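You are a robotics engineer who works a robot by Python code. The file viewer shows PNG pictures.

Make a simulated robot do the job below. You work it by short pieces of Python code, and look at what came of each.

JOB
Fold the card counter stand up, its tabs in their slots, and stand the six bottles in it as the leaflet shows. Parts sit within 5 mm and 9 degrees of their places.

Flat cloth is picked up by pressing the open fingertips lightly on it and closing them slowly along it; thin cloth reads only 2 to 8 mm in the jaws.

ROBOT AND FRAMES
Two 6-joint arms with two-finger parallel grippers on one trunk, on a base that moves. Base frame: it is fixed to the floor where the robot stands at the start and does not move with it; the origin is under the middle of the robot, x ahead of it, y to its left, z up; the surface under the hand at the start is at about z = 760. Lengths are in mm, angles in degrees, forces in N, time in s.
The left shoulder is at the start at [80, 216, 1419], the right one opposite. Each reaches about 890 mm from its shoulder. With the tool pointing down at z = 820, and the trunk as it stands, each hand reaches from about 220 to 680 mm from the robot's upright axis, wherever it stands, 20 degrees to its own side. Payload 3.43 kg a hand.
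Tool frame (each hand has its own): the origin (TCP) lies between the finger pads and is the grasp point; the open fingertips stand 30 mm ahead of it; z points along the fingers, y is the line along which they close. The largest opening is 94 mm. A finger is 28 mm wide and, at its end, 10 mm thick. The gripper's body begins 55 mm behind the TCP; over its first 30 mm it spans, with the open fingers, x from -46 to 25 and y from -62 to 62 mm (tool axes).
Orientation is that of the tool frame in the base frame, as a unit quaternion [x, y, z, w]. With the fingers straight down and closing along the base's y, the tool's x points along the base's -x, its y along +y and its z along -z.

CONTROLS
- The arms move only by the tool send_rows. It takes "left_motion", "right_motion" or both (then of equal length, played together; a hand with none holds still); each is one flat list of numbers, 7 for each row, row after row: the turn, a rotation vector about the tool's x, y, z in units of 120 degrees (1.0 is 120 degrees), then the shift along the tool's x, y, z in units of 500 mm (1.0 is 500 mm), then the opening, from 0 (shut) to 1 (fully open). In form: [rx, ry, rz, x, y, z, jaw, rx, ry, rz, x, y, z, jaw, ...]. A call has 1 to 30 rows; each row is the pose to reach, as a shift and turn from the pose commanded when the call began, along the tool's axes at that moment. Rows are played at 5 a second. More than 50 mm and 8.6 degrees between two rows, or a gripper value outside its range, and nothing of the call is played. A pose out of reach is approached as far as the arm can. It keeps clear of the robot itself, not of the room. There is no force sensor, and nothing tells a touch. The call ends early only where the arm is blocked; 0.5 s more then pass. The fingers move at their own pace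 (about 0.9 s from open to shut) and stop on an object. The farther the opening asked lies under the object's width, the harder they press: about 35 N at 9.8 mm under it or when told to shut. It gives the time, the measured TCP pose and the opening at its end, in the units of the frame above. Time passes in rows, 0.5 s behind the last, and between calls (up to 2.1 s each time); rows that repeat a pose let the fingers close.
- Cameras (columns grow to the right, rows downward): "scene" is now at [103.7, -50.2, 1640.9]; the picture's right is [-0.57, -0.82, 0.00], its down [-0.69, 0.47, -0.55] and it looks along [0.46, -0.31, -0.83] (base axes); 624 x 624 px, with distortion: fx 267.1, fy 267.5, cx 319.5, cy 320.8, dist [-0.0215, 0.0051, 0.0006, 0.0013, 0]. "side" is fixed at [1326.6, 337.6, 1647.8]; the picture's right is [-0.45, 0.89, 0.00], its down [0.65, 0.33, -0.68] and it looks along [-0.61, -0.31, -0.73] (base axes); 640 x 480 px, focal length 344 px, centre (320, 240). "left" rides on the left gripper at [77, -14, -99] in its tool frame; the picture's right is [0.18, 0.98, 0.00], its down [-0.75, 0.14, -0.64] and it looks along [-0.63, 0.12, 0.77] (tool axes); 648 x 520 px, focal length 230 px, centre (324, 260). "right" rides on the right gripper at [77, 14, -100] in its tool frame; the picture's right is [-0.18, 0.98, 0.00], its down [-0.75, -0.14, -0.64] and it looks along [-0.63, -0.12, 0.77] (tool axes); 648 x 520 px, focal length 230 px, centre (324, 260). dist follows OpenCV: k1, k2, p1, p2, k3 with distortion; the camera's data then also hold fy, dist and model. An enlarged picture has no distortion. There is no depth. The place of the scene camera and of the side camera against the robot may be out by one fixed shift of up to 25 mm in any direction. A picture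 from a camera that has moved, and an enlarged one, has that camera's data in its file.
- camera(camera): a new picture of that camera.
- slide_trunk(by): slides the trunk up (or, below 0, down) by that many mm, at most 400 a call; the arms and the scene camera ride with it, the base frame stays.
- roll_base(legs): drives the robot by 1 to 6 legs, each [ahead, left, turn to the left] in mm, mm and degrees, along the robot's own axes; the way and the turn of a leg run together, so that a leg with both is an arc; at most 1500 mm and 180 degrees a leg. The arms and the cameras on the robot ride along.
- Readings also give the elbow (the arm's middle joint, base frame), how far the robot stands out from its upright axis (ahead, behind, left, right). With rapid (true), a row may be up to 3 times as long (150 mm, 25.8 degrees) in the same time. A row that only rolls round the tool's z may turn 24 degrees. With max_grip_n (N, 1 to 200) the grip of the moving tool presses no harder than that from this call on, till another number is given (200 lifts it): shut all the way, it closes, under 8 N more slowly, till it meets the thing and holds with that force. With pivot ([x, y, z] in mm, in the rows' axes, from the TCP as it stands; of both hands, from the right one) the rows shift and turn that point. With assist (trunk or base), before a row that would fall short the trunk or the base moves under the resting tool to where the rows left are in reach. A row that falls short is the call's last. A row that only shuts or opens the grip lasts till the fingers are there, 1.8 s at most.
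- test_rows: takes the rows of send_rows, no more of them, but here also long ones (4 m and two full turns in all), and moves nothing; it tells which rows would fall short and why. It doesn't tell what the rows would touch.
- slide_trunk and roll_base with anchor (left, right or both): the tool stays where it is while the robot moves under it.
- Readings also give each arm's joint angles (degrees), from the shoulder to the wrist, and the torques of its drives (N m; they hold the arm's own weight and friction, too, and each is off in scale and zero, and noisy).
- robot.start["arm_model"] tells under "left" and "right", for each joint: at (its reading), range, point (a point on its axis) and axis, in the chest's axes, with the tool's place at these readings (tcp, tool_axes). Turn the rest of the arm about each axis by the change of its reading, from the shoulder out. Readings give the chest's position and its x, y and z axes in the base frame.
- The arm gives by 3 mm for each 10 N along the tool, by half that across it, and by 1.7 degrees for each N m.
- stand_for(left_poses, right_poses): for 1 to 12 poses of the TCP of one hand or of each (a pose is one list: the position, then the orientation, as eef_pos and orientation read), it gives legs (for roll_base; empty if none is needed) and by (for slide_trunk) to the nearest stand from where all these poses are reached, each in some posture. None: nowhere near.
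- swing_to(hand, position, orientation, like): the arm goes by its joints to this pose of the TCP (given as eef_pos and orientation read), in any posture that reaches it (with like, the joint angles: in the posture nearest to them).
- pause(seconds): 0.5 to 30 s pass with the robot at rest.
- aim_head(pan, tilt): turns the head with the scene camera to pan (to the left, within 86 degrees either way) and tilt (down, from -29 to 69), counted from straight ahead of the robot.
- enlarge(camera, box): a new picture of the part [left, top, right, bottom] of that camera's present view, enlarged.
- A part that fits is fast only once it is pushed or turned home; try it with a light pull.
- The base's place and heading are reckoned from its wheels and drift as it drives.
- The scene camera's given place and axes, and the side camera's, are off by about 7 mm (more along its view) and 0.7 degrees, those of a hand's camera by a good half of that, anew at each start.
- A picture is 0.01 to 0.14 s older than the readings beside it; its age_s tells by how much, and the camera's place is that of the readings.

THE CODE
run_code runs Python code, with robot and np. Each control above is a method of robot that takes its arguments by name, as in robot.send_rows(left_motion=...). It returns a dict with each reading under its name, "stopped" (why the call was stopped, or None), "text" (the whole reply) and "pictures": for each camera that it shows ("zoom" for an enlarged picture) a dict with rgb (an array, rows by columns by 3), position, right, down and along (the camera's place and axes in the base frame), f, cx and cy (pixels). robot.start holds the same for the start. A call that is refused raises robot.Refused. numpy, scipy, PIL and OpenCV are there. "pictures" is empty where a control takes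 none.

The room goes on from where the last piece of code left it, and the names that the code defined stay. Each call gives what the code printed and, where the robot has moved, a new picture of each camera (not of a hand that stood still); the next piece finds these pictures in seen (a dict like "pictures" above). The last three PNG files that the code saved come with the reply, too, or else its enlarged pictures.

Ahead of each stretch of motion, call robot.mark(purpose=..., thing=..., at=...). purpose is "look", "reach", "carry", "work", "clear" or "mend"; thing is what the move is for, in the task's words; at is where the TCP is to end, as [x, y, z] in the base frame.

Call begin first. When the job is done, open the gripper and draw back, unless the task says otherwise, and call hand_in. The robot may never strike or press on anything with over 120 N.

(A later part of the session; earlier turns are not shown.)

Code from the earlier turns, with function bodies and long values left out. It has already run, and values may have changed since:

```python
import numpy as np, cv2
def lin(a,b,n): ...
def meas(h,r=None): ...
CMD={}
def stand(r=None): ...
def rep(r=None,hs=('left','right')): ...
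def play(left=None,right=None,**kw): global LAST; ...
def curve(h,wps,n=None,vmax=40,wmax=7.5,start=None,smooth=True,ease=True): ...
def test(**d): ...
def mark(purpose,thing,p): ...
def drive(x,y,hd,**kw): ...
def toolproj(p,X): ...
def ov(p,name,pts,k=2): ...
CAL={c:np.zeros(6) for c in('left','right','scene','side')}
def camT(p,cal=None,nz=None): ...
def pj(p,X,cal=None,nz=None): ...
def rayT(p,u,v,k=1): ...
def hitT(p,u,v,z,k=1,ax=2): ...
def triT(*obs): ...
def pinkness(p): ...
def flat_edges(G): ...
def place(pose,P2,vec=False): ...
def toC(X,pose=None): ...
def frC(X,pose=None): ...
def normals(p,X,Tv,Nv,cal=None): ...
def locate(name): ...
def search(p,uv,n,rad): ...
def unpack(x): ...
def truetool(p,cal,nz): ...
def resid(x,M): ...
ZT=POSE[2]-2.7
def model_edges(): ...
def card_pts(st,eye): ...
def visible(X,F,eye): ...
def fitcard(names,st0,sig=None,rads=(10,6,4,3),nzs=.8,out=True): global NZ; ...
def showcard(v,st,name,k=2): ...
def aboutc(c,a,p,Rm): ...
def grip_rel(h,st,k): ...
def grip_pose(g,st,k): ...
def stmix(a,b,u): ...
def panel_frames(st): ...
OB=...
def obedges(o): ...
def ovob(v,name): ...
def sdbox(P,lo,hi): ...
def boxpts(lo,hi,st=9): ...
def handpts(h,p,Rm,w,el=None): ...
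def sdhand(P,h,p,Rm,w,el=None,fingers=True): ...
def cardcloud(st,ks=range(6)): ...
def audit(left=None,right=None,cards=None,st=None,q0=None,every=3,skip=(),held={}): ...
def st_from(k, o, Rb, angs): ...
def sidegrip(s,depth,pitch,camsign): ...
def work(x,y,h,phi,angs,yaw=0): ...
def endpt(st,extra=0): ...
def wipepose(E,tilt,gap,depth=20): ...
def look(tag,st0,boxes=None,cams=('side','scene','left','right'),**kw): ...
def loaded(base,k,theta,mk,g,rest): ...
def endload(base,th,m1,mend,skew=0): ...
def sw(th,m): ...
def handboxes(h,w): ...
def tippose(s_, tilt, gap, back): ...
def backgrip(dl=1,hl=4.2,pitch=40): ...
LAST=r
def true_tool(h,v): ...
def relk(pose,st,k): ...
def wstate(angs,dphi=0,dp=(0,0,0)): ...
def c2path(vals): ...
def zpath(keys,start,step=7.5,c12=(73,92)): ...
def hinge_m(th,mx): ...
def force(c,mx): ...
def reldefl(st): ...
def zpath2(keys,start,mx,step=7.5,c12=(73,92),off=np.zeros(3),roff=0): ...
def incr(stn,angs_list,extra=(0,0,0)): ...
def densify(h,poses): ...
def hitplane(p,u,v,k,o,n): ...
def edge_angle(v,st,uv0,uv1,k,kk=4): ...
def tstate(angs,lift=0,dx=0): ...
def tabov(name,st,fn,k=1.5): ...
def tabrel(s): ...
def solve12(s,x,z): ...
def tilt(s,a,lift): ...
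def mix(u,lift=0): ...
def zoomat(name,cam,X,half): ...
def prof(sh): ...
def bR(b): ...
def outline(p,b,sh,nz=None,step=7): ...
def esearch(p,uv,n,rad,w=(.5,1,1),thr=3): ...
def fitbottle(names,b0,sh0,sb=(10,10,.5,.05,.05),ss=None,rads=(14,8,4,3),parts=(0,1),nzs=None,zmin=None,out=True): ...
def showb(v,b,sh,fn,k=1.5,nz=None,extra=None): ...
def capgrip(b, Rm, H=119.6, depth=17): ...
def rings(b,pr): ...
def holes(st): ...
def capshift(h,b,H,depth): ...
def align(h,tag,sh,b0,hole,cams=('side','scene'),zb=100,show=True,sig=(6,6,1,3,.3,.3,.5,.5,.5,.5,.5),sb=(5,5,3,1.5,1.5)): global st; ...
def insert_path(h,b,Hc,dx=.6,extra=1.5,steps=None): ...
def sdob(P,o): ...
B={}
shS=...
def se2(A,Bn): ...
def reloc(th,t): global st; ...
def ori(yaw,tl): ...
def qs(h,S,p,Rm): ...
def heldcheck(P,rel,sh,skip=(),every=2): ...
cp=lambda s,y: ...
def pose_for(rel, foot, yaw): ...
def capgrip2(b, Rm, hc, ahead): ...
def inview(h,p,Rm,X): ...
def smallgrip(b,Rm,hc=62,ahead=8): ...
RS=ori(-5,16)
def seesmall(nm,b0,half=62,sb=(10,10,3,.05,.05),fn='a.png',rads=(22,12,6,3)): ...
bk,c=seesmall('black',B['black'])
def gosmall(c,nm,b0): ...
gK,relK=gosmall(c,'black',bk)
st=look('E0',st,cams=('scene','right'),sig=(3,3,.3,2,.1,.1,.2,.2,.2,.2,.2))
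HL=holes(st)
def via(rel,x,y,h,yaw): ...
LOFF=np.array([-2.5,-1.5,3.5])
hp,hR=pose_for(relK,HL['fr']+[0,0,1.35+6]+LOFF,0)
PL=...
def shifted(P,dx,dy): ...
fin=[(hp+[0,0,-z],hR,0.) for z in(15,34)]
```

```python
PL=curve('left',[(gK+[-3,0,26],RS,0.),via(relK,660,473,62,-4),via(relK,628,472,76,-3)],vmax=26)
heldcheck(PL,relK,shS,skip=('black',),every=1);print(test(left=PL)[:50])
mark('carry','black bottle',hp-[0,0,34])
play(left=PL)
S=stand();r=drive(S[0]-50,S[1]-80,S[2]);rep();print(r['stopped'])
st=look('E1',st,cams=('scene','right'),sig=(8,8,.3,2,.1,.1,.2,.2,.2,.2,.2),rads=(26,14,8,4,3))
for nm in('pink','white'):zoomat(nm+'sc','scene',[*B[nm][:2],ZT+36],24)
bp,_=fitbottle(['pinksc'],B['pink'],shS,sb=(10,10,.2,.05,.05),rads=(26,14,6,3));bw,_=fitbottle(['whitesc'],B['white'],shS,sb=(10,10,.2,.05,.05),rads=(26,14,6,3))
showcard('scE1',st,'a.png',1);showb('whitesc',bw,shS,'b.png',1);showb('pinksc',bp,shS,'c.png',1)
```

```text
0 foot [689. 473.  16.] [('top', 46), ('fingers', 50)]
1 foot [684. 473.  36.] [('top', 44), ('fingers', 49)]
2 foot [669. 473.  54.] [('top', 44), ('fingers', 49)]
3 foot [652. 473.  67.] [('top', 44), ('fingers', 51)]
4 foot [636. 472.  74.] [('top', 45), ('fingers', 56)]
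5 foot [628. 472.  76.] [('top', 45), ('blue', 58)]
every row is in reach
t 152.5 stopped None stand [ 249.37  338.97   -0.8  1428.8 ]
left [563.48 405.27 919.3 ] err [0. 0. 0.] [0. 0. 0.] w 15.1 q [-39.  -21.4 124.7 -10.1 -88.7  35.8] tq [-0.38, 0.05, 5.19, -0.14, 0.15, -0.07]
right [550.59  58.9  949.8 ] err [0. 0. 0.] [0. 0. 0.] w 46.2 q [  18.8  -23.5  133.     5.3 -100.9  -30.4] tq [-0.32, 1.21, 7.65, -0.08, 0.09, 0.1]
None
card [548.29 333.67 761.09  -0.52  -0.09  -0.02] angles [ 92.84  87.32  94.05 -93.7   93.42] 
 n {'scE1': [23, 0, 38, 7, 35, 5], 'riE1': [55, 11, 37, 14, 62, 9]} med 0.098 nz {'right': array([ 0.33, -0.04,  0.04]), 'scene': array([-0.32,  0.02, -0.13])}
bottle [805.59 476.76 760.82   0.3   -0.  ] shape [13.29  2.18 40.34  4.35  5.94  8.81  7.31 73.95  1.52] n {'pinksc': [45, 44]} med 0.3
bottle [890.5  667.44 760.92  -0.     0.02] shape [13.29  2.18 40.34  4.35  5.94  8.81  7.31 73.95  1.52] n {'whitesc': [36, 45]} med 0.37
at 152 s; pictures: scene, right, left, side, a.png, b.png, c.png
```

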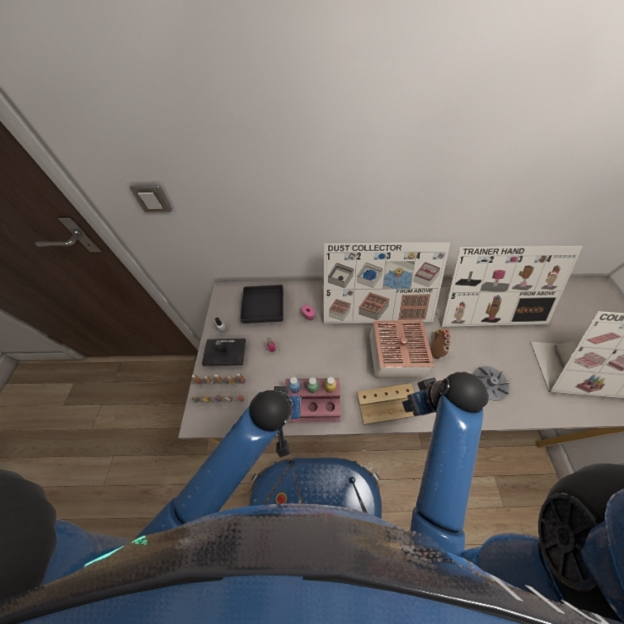

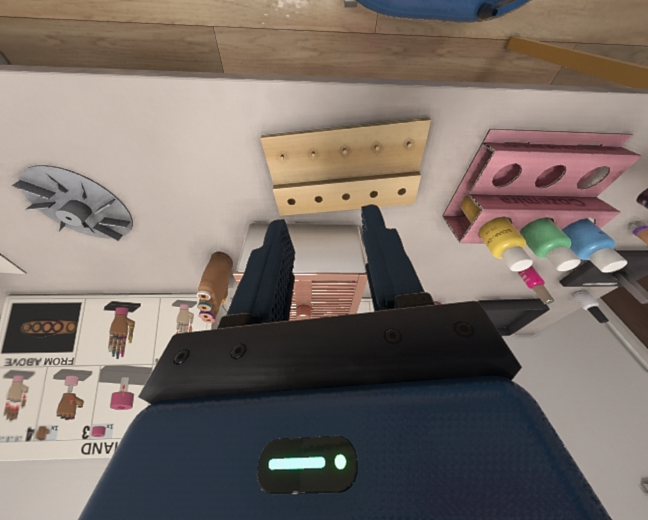

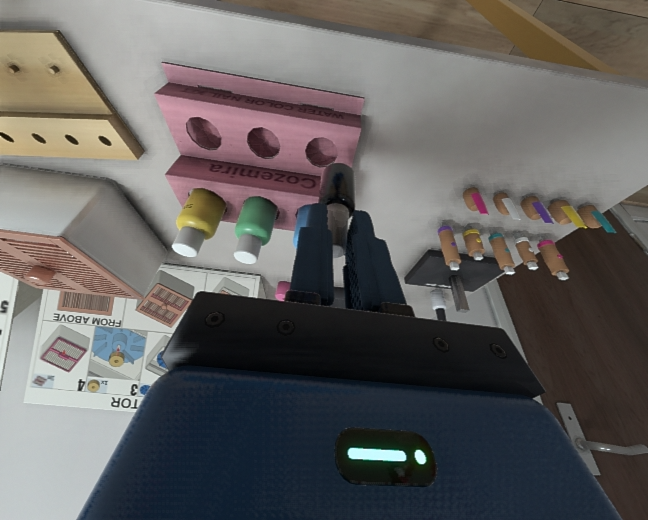

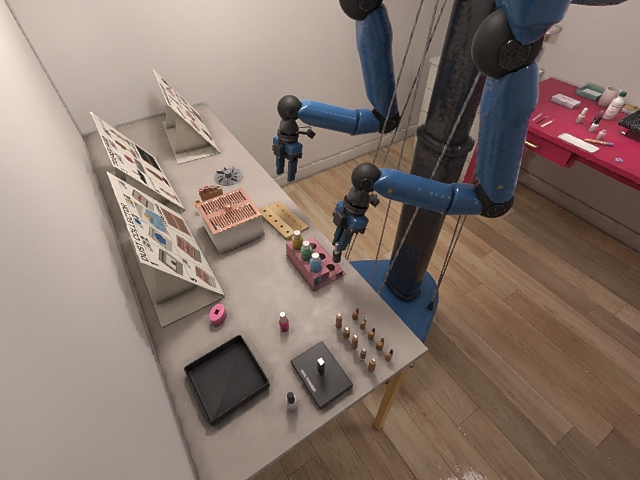

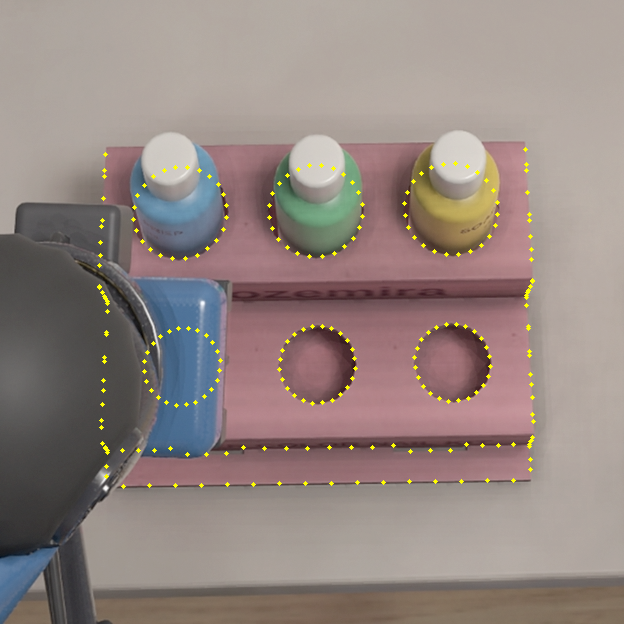

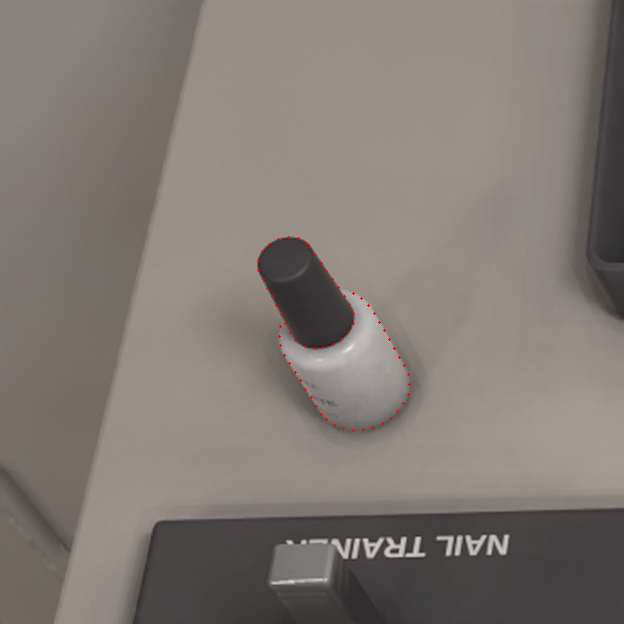

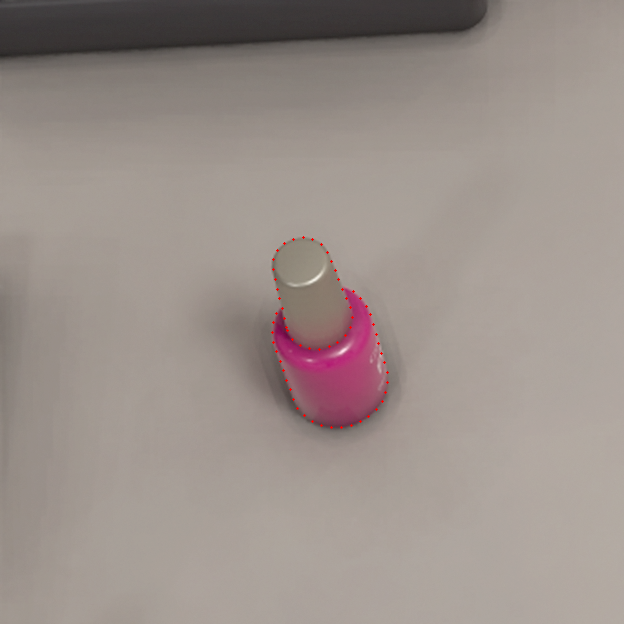

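```python
s_on=st.copy()
s_si=look('E2',st,cams=('side',),sig=(8,8,.05,2,.05,.05,.1,.1,.1,.1,.1),rads=(14,8,4,3))
dsh=np.r_[(s_on-s_si)[:2],0];print(dsh)
p=dict(robot.camera(camera='side')['pictures']['side']);p['cam']='side';o0,R0=camT(p,np.zeros(6));CAL['side']=CAL['side']+np.r_[R0.T@dsh,0,0,0]
B['pink']=np.r_[bp[:3],0,0];B['white']=np.r_[bw[:3],0,0]
tp,tR=meas('left');b0=np.r_[tR@relK[0]+tp,0,0]
b3,Hc=align('left','E2',shS,b0,'fl',cams=('side',),sb=(5,5,3,2,2))
relK=(tR.T@(b3[:3]-tp),tR.T@bR(b3));print(relK[0],relK[1][:,2])
HL=holes(st)
hp,hR=pose_for(relK,HL['fr']+[0,0,1.35+6.5],0)
PL=curve('left',[via(relK,578,335,62,-1),(hp+[-3,5,17],hR,0.),(hp,hR,0.)],vmax=24)
print(len(PL),test(left=PL+[(hp-[0,0,33],hR,0.)])[:200]);heldcheck(PL,relK,shS,skip=('black',),every=1);audit(PL+[(hp-[0,0,33],hR,.3)],None,None,every=2,skip=('black',));
```

```text
card [549.04 332.18 761.09  -0.55  -0.09  -0.02] angles [ 92.83  87.25  94.02 -93.72  93.41] 
 n {'siE2': [38, 23, 34, 1, 48, 4]} med 0.083 nz {'side': array([-0.  ,  0.  ,  0.08])}
[-0.75  1.49  0.  ]
card [548.1  333.38 760.79  -0.53  -0.06  -0.02] angles [ 92.82  87.23  93.97 -93.72  93.43] 
 n {'siE2': [38, 22, 33, 1, 47, 6], 'leE2': [28, 0, 22, 7, 52, 9]} med 0.092 nz {'left': array([ 0.97,  2.08, -2.18]), 'side': array([-0.06, -0.04,  0.06])}
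bottle [577.03 402.76 833.48  -1.02   0.24] shape [13.29  2.18 40.34  4.35  5.94  8.81  7.31 73.95  1.52] n {'siE2b': [57, 39], 'leE2b': [51, 42]} med 0.48
axis at hole - hole [-10.64  15.75] bottom above rim 45.481413740811284 bottom above base 71.33610714136162
[12.93 -0.9  85.95] [-0.29 -0.01 -0.96]
8 every row is in reach
0 foot [577. 391.  71.] [('top', 25), ('blue', 35)]
1 foot [577. 371.  68.] [('top', 23), ('blue', 36)]
2 foot [577. 350.  65.] [('top', 22), ('green', 35)]
3 foot [578. 330.  61.] [('top', 21), ('green', 31)]
4 foot [581. 306.  58.] [('top', 19), ('tread', 29)]
5 foot [584. 287.  53.] [('top', 16), ('tread', 24)]
6 foot [586. 281.  42.] [('top', 13), ('tread', 14)]
7 foot [588. 279.  34.] [('tread', 5), ('top', 12)]
 0 | l q[-41, -20, 123, -11, -90, 38] e0 bluecap 48 | r q[20, -23, 133, 5, -101, -31] e0 dust 113 | hh 223
 2 | l q[-48, -14, 118, -12, -92, 46] e0 greencap 44 | r q[20, -23, 133, 5, -101, -31] e0 dust 113 | hh 184
 4 | l q[-53, -8, 111, -13, -93, 52] e0 green 38 | r q[20, -23, 133, 5, -101, -31] e0 dust 113 | hh 144
 6 | l q[-55, -5, 105, -13, -91, 55] e0 yellow 27 | r q[20, -23, 133, 5, -101, -31] e0 dust 113 | hh 121
 8 | l q[-55, -4, 97, -14, -83, 56] e0 top 15 | r q[20, -23, 133, 5, -101, -31] e0 dust 113 | hh 127
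at 152 s; pictures: scene, side, a.png, b.png
```

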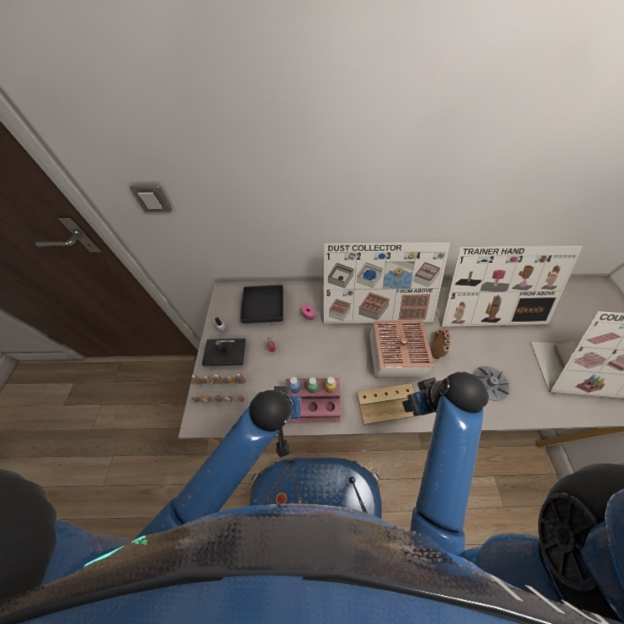

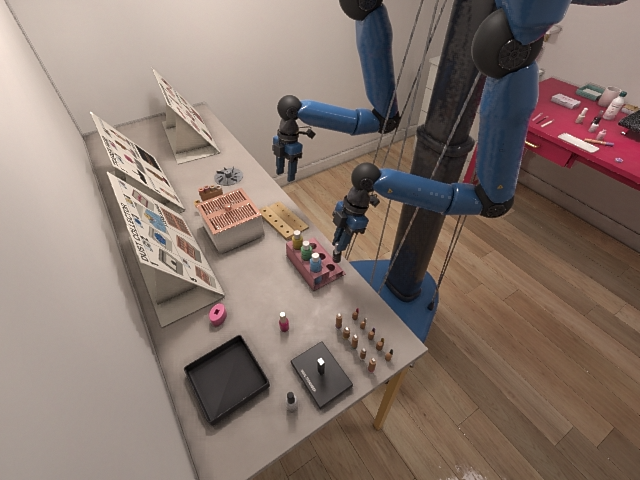

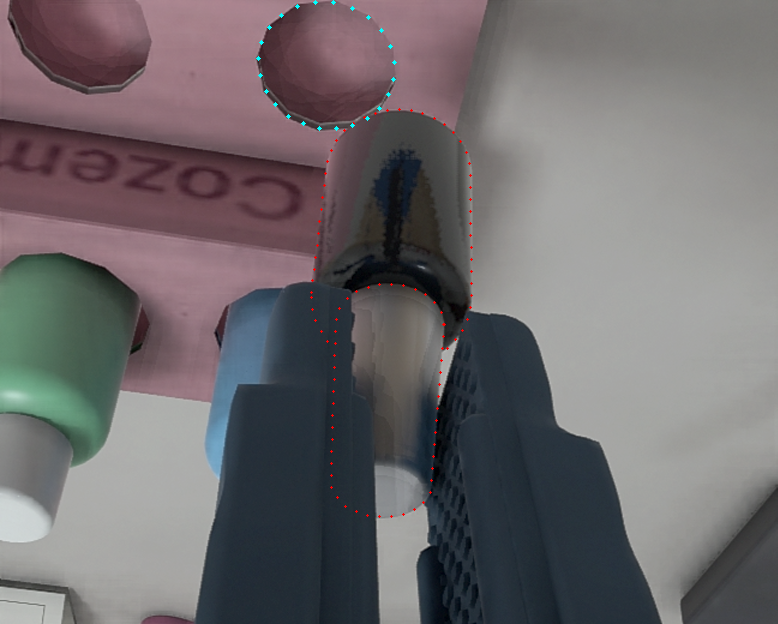

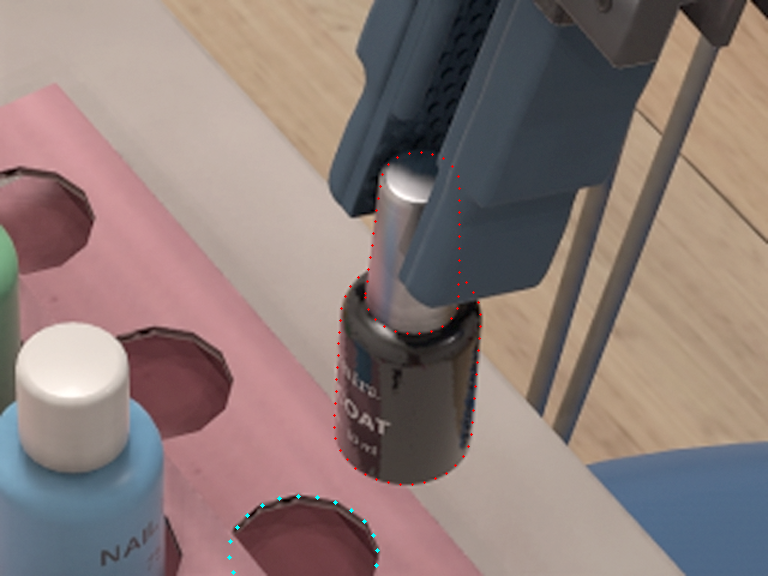

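```python
mark('carry','black bottle',hp-[0,0,33])
play(left=PL);rep()
tp,tR=meas('left')
b3,Hc=align('left','E3',shS,np.r_[tR@relK[0]+tp,0,0],'fr',cams=('side','right'))
```

```text
t 154.5 stopped None stand [ 248.14  333.95   -0.8  1429.1 ]
left [575.87 276.66 877.4 ] err [ 0.48 -4.02 -3.2 ] [ 0.01 -0.09  0.1 ] w 15.1 q [-54.8  -4.4 103.  -13.6 -88.9  55.1] tq [-0.55, 5.52, 4.78, -0.38, -0.04, -0.01]
right [549.19  57.72 951.1 ] err [-1.4  -1.17  1.3 ] [ 0.04 -0.11  0.  ] w 46.2 q [  18.8  -23.5  133.     5.3 -100.9  -30.4] tq [0.53, 1.36, 8.08, 0.08, 0.11, 0.03]
card [548.32 333.18 760.93  -0.47  -0.09  -0.03] angles [ 92.92  87.28  93.95 -93.74  93.41] 
 n {'siE3': [38, 22, 30, 1, 14, 3], 'riE3': [48, 10, 23, 8, 43, 5], 'leE3': [23, 0, 24, 14, 33, 5]} med 0.101 nz {'left': array([ 1.57,  1.53, -1.09]), 'right': array([-0.35,  0.1 , -0.61]), 'side': array([-0.  , -0.06,  0.11])}
bottle [587.15 276.54 793.87  -0.06  -0.49] shape [13.29  2.18 40.34  4.35  5.94  8.81  7.31 73.95  1.52] n {'siE3b': [43, 36], 'riE3b': [57, 17], 'leE3b': [49, 43]} med 0.75
axis at hole - hole [-0.61 -2.46] bottom above rim 5.902301526101178 bottom above base 31.595392575367235
at 154 s; pictures: scene, right, left, side, a.png, b.png, c.png
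```

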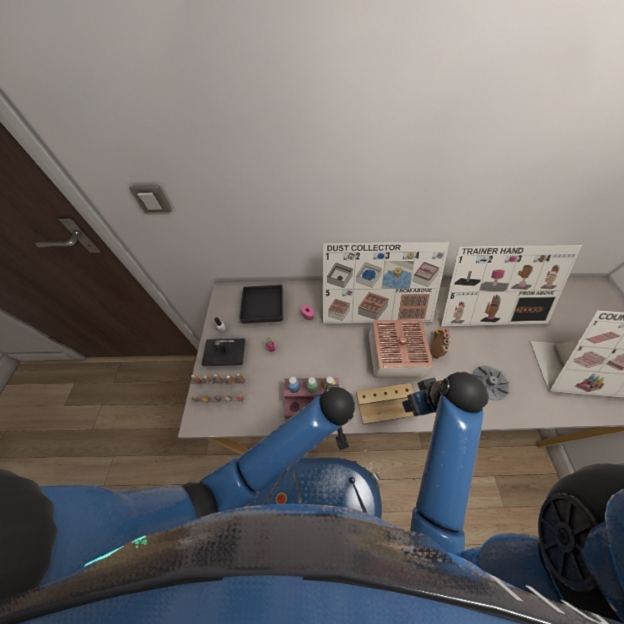

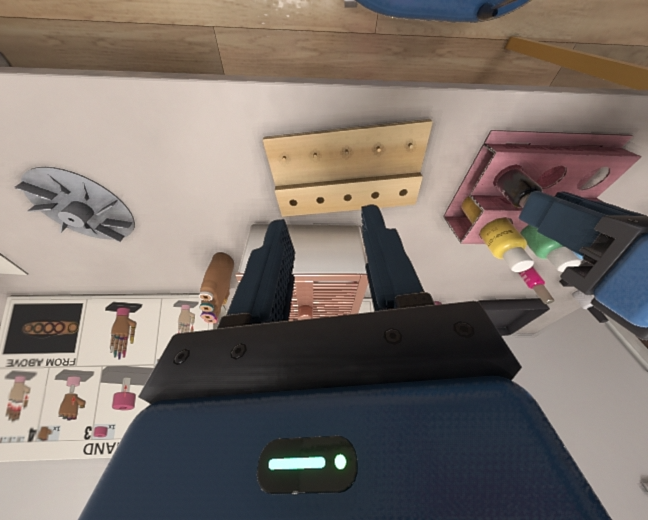

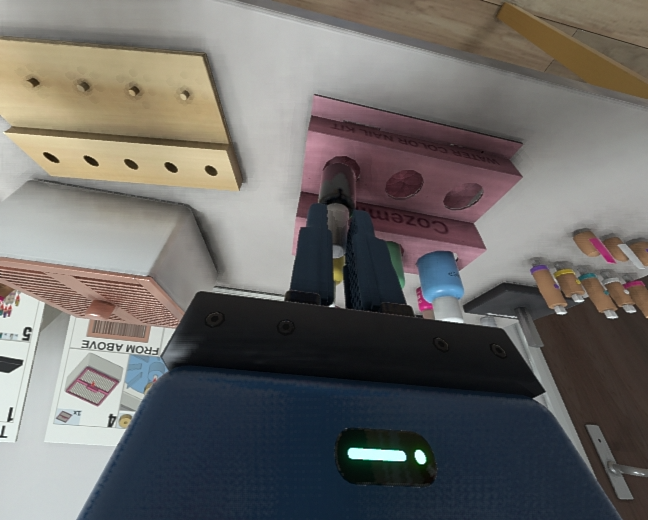

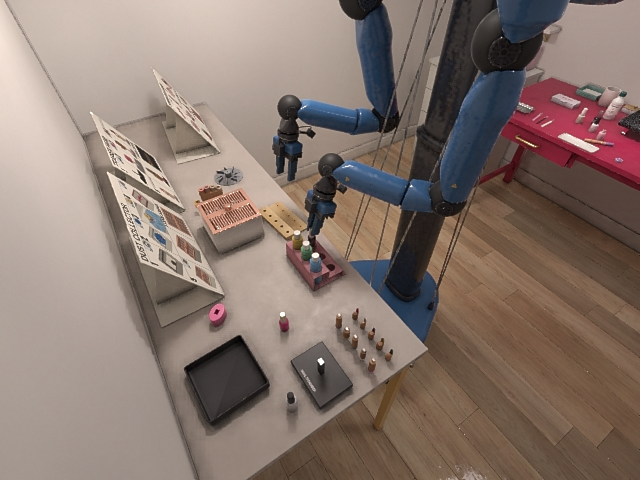

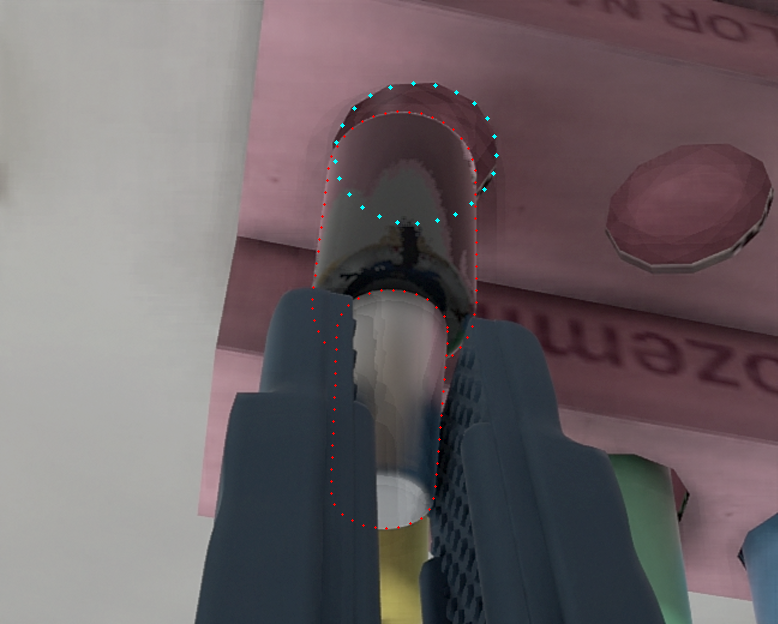

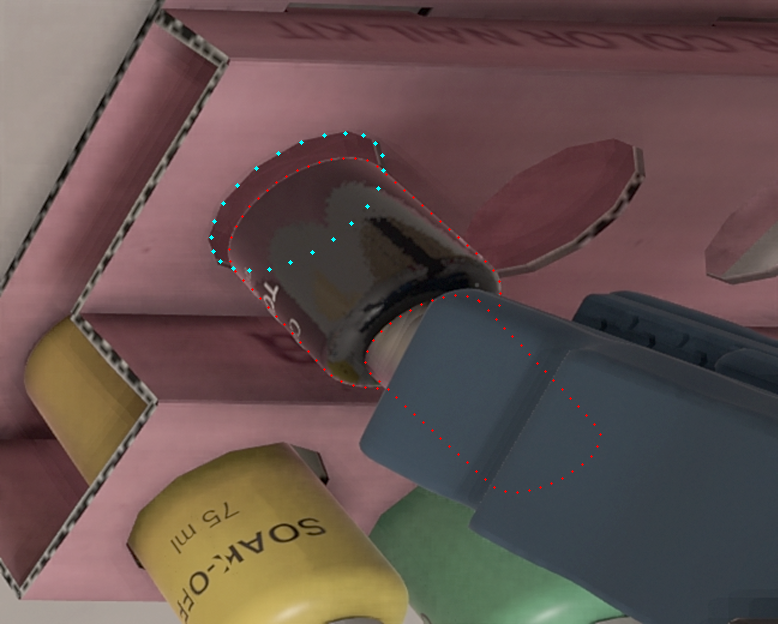

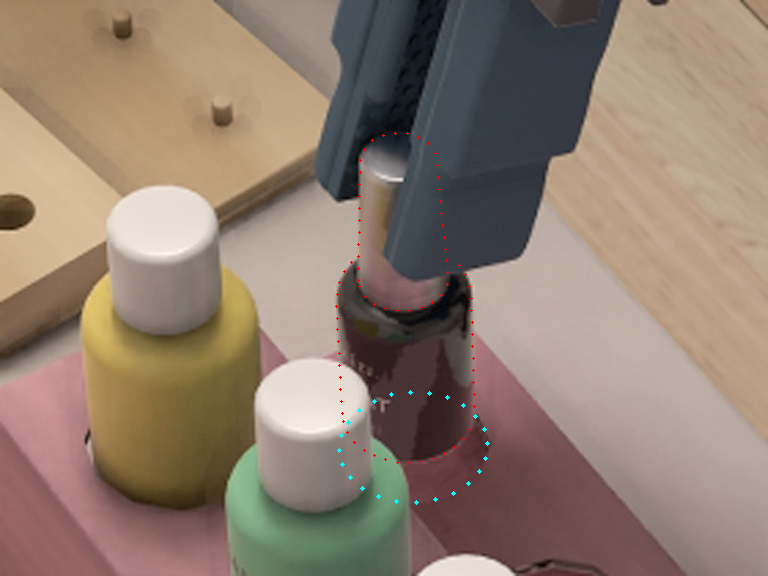

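```python
P=insert_path('left',b3,Hc+[0,.4,0],extra=1.5,dx=0.)
play(left=P);rep()
b4,Hc=align('left','E4',shS,[Hc[0],Hc[1],st[2]+1.35,0,0],'fr',cams=('side','right'))
```

```text
t 156.5 stopped None stand [ 248.02  333.76   -0.8  1429.1 ]
left [575.96 281.82 848.2 ] err [-0.13 -2.5   0.69] [ 0.15 -0.13  0.05] w 15.1 q [-54.1  -5.1  98.2 -13.2 -83.   55.8] tq [0.45, 5.21, 5.26, -0.42, 0.1, -0.11]
right [549.02  57.62 951.1 ] err [-1.57 -1.27  1.3 ] [ 0.04 -0.11  0.  ] w 46.2 q [  18.8  -23.5  133.     5.3 -100.9  -30.4] tq [0.37, 0.71, 7.85, 0.04, 0.19, 0.07]
card [548.34 333.37 761.06  -0.5   -0.08  -0.03] angles [ 92.87  87.24  93.95 -93.67  93.46] 
 n {'siE4': [34, 22, 31, 1, 20, 2], 'riE4': [46, 11, 23, 7, 39, 5], 'leE4': [26, 0, 25, 14, 39, 4]} med 0.099 nz {'left': array([ 1.02,  2.8 , -1.36]), 'right': array([-0.5 ,  0.23, -0.37]), 'side': array([-0.  , -0.06,  0.09])}
bottle [587.18 280.06 763.01   0.47   0.21] shape [13.29  2.18 40.34  4.35  5.94  8.81  7.31 73.95  1.52] n {'siE4b': [15, 33], 'riE4b': [33, 13], 'leE4b': [21, 43]} med 0.42
axis at hole - hole [-0.38  0.91] bottom above rim -25.189721899893904 bottom above base 0.5996325771774536
at 157 s; pictures: scene, left, side, a.png, b.png, c.png
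```

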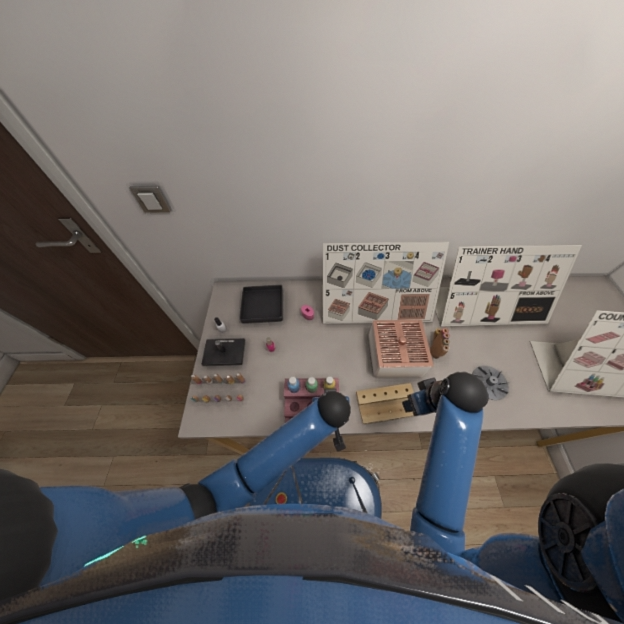

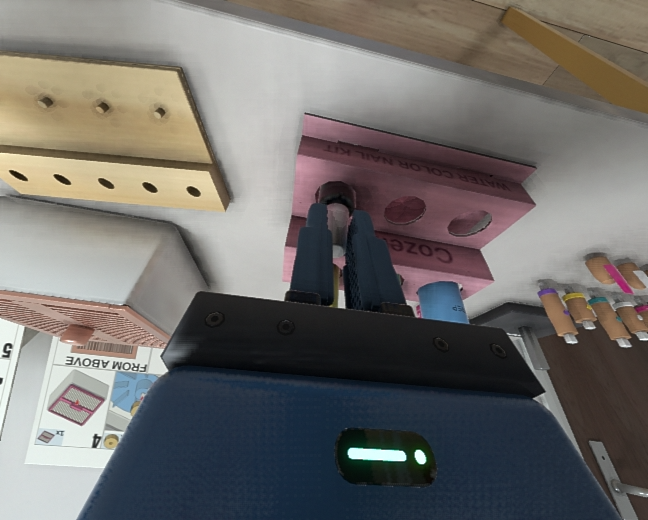

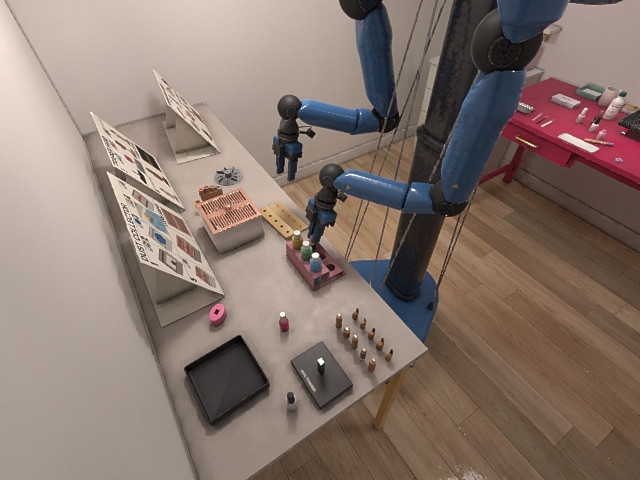

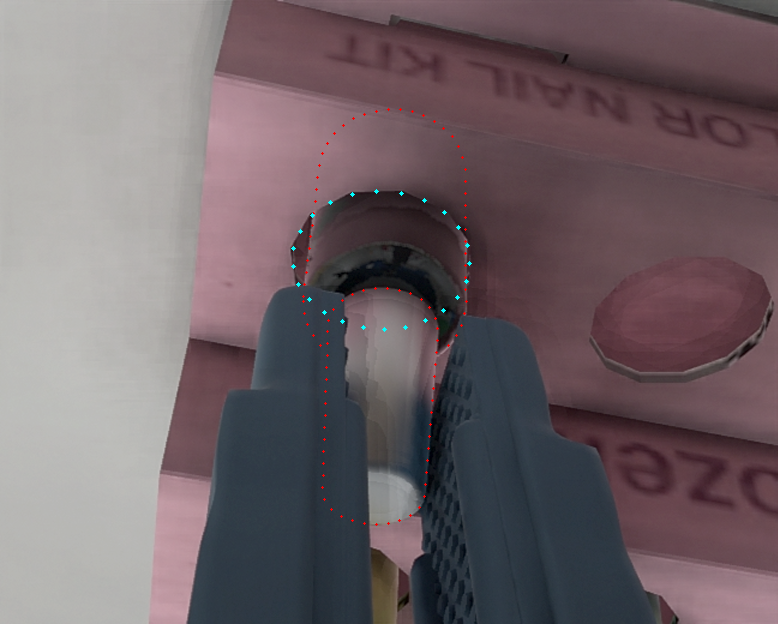

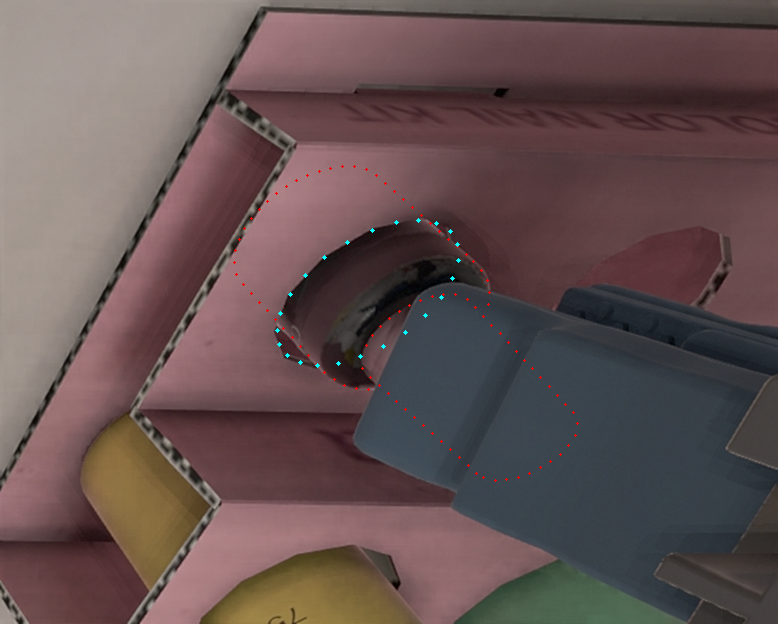

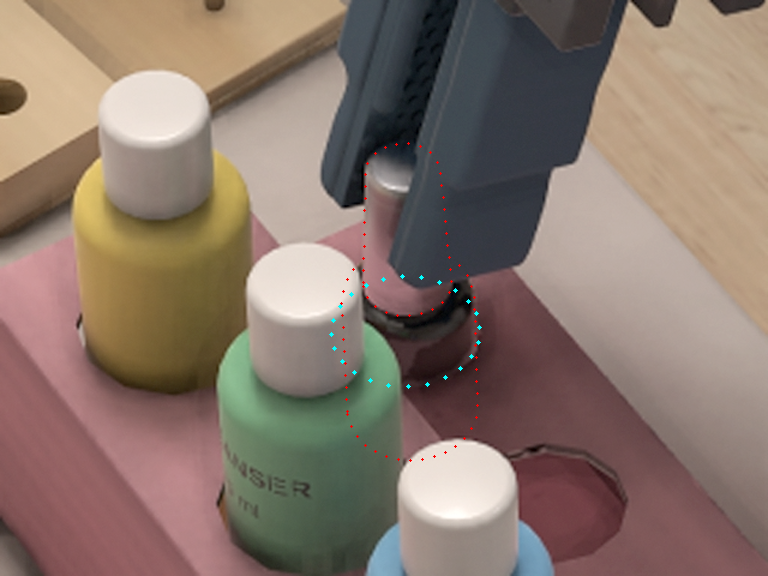

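```python
OB['black']=('c',*b4[:2],13.4,43);OB['blackcap']=('c',*b4[:2],8.5,77)
pl,Rl=CMD['left'];RS=ori(8,16)
gW=smallgrip(B['white'],RS)+2*RS[:,0]+[0,0,2];preW=gW-34*RS[:,2]
PL=[(pl+[-2,0,10],Rl,.33),(pl+[-5,0,30],Rl,.33)]
PL+=curve('left',[(pl+[2,40,78],ori(1,16),.35),(np.array([680,470,945.]),ori(4,16),.38),(np.array([815,618,935.]),ori(7,16),.38),(preW+[-6,-3,22],RS,.38),(preW,RS,.38)],start=PL[-1],vmax=36)
t_=test(left=PL);print(len(PL),t_[:200]);audit(PL+[(gW,RS,.33)],None,None,every=2,skip=('white',))
assert t_.startswith('every')
```

```text
20 every row is in reach
 0 | l q[-54, -6, 100, -13, -84, 55] e0 blackcap 3 | r q[18, -23, 133, 5, -101, -30] e0 dust 113 | hh 131 !!
 2 | l q[-53, -7, 108, -13, -91, 53] e0 blackcap 27 | r q[18, -23, 133, 5, -101, -30] e0 dust 113 | hh 133
 4 | l q[-46, -10, 118, -12, -97, 46] e0 greencap 33 | r q[18, -23, 133, 5, -101, -30] e0 dust 113 | hh 175
 6 | l q[-34, -11, 120, -10, -96, 35] e0 bluecap 30 | r q[18, -23, 133, 5, -101, -30] e0 dust 113 | hh 228
 8 | l q[-20, -9, 119, -7, -96, 23] e0 bluecap 39 | r q[18, -23, 133, 5, -101, -30] e0 dust 113 | hh 288
10 | l q[-9, -4, 115, -4, -95, 13] e0 fingers 96 | r q[18, -23, 133, 5, -101, -30] e0 dust 113 | hh 310
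12 | l q[0, 2, 108, -2, -94, 6] e0 pink 93 | r q[18, -23, 133, 5, -101, -30] e0 dust 113 | hh 318
14 | l q[7, 9, 98, 0, -91, 1] e0 post 74 | r q[18, -23, 133, 5, -101, -30] e0 dust 113 | hh 340
16 | l q[11, 17, 85, 1, -86, -3] e0 post 69 | r q[18, -23, 133, 5, -101, -30] e0 dust 113 | hh 371
18 | l q[13, 23, 69, 1, -76, -5] e0 post 73 | r q[18, -23, 133, 5, -101, -30] e0 dust 113 | hh 393
20 | l q[13, 27, 55, 1, -66, -5] e0 tray 40 | r q[18, -23, 133, 5, -101, -30] e0 dust 113 | hh 404
at 157 s; pictures: scene, side
```

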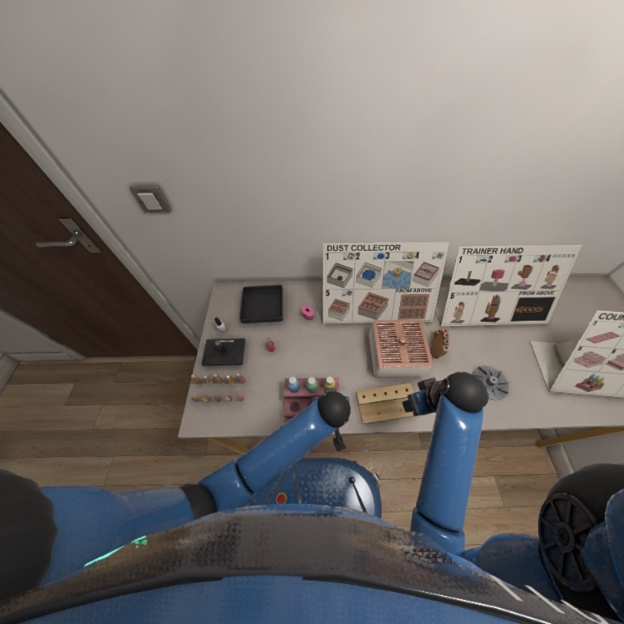

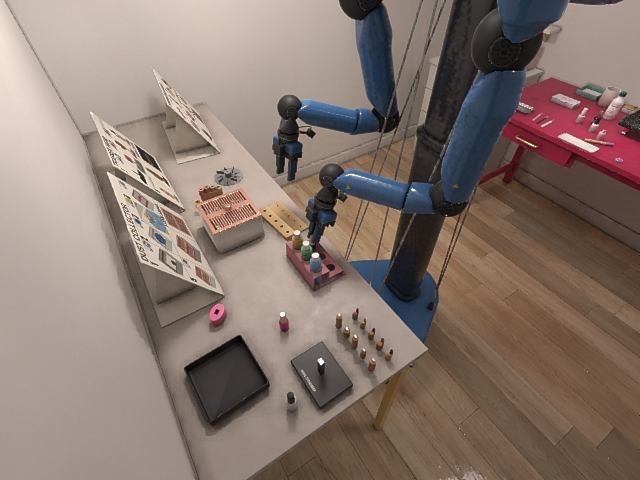

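```python
mark('clear','black bottle',pl+[-5,0,30])
play(left=[(pl,Rl,.33)]);print(LAST['left_gripper_width'])
mark('reach','white bottle',gW)
play(left=PL);rep()
bw,c=seesmall('white',B['white'])
```

```text
31.6
t 161.8 stopped None stand [ 248.02  333.76   -0.8  1429.1 ]
left [871.47 662.24 878.9 ] err [-1.84 -2.79  0.81] [-0.04 -0.08 -0.22] w 35.4 q [ 13.3  23.3  67.2   1.4 -74.5  -4.7] tq [-0.03, 12.62, 5.12, -0.11, 0.26, 0.05]
right [549.07  57.54 951.1 ] err [-1.52 -1.36  1.3 ] [ 0.04 -0.11  0.  ] w 46.2 q [  18.8  -23.5  133.     5.3 -100.9  -30.4] tq [0.31, 0.92, 7.81, 0.04, 0.14, 0.01]
bottle [888.89 665.48 761.56  -0.02  -0.16] shape [13.29  2.18 40.34  4.35  5.94  8.81  7.31 73.95  1.52] n {'sle': [56, 71]} med 0.26
cap in tool [-1.64  0.73 58.06]
at 162 s; pictures: scene, left, side, a.png
```

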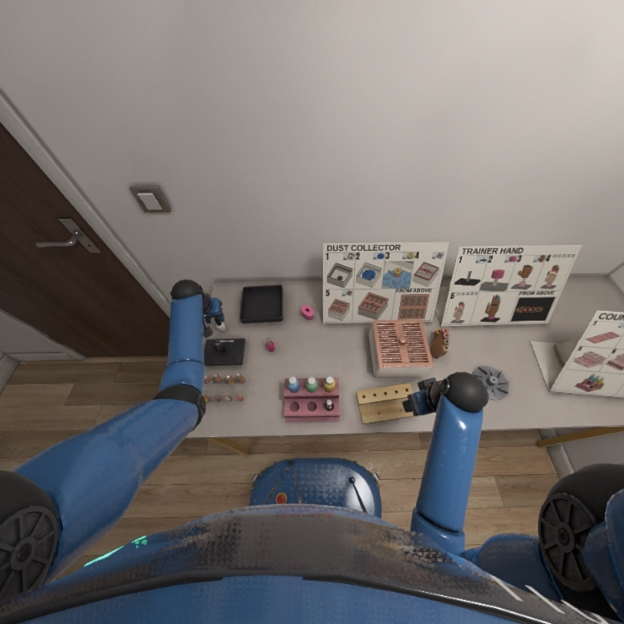

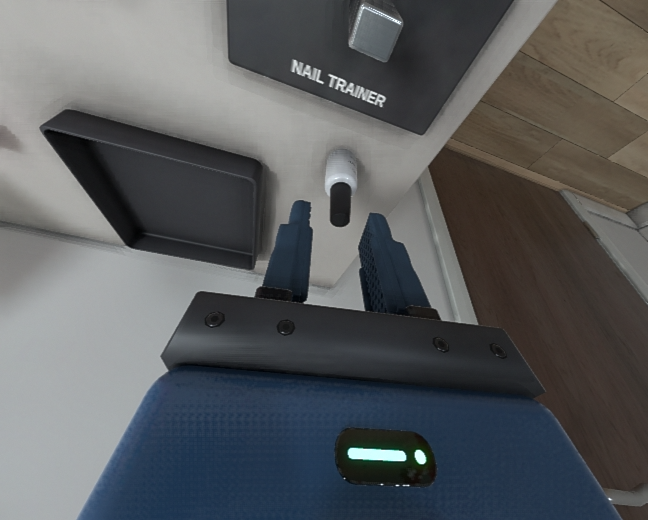

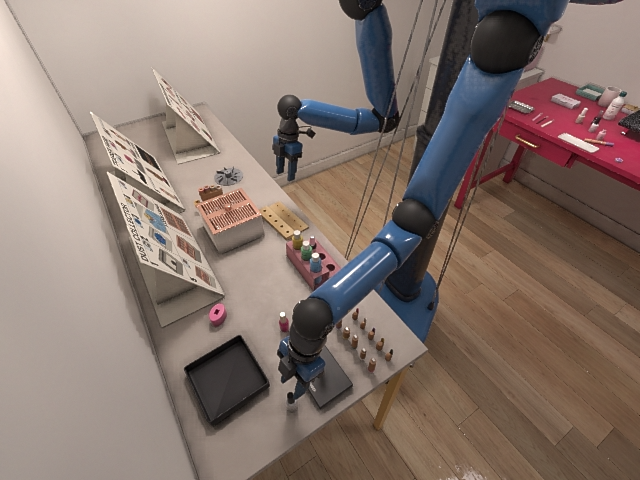

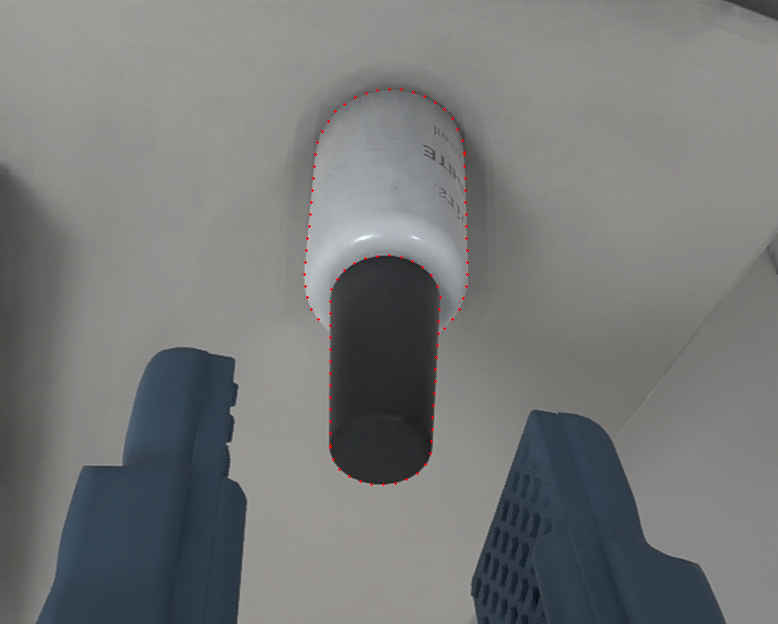

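```python
gW,relW=gosmall(c+[-1.5,0,2],'white',bw)
relW=(relW[0]+[0,1.5,1.5],relW[1])
HL=holes(st)
hp,hR=pose_for(relW,HL['fm']+[0,2,1.35+9],0)
PL=curve('left',[(gW+[-3,-2,30],RS,0.),via(relW,850,615,88,6),via(relW,720,520,98,3),via(relW,605,435,88,1),via(relW,580,365,66,0),(hp+[-3,4,15],hR,0.),(hp,hR,0.)],vmax=36)
print(len(PL),test(left=PL+[(hp-[0,0,33],hR,0.)])[:200]);heldcheck(PL,relW,shS,skip=('white',),every=1);audit(PL+[(hp-[0,0,35],hR,.3)],None,None,every=3,skip=('white',));
```

```text
t 164.6 stopped None stand [ 248.19  333.86   -0.8  1429.1 ]
left [882.5  668.74 843.1 ] err [-0.81 -1.47  1.55] [-0.07 -0.35 -0.25] w 15.7 q [ 13.8  26.9  54.7   1.8 -65.5  -5.6] tq [-0.3, 13.39, 4.61, 0.0, 0.31, -0.05]
right [549.16  57.59 951.  ] err [-1.43 -1.31  1.2 ] [ 0.04 -0.11  0.  ] w 46.2 q [  18.8  -23.5  133.     5.3 -100.9  -30.4] tq [0.61, 0.83, 8.11, 0.09, 0.15, 0.06]
bottle [890.24 666.15 761.67  -0.57   0.13] shape [13.29  2.18 40.34  4.35  5.94  8.81  7.31 73.95  1.52] n {'sle': [56, 31]} med 0.18
cap in tool [-0.99 -3.34 20.55]
[15.88 -3.44 80.21] [-0.27  0.   -0.96]
18 every row is in reach
0 foot [889. 668.  17.] [('tbase', 36), ('tray', 49)]
1 foot [883. 661.  46.] [('tbase', 42), ('tray', 46)]
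2 foot [869. 640.  73.] [('tray', 52), ('post', 56)]
3 foot [851. 616.  88.] [('post', 47), ('tray', 69)]
4 foot [830. 597.  91.] [('post', 44), ('tbase', 75)]
5 foot [805. 577.  94.] [('post', 51), ('pink', 77)]
6 foot [776. 558.  96.] [('pink', 64), ('post', 69)]
7 foot [747. 539.  98.] [('pink', 63), ('fingers', 64)]
8 foot [719. 519.  98.] [('fingers', 48), ('pink', 74)]
9 foot [691. 501.  97.] [('fingers', 47), ('top', 81)]
10 foot [660. 483.  95.] [('fingers', 56), ('top', 63)]
11 foot [632. 464.  93.] [('top', 46), ('blue', 50)]
12 foot [610. 443.  89.] [('top', 30), ('blue', 36)]
13 foot [595. 417.  84.] [('top', 22), ('blue', 27)]
14 foot [583. 386.  74.] [('top', 21), ('blue', 29)]
15 foot [581. 355.  62.] [('top', 19), ('tread', 34)]
16 foot [586. 337.  48.] [('top', 14), ('tread', 20)]
17 foot [588. 335.  36.] [('tread', 8), ('top', 11)]
 0 | l q[14, 26, 59, 1, -69, -5] e0 tbase 62 | r q[18, -23, 133, 5, -101, -30] e0 dust 113 | hh 403
 3 | l q[9, 17, 85, 0, -87, -2] e0 post 78 | r q[18, -23, 133, 5, -101, -30] e0 dust 113 | hh 366
 6 | l q[2, 5, 103, -1, -93, 3] e0 pink 100 | r q[18, -23, 133, 5, -101, -30] e0 dust 113 | hh 326
 9 | l q[-9, -7, 117, -3, -94, 11] e0 fingers 94 | r q[18, -23, 133, 5, -101, -30] e0 dust 113 | hh 310
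12 | l q[-25, -17, 125, -7, -93, 26] e0 bluecap 49 | r q[18, -23, 133, 5, -101, -30] e0 dust 113 | hh 280
15 | l q[-45, -14, 117, -11, -92, 44] e0 green 35 | r q[18, -23, 133, 5, -101, -30] e0 dust 113 | hh 193
18 | l q[-47, -11, 103, -12, -82, 48] e0 top 10 | r q[18, -23, 133, 5, -101, -30] e0 dust 113 | hh 179
at 165 s; pictures: scene, left, side, a.png
```

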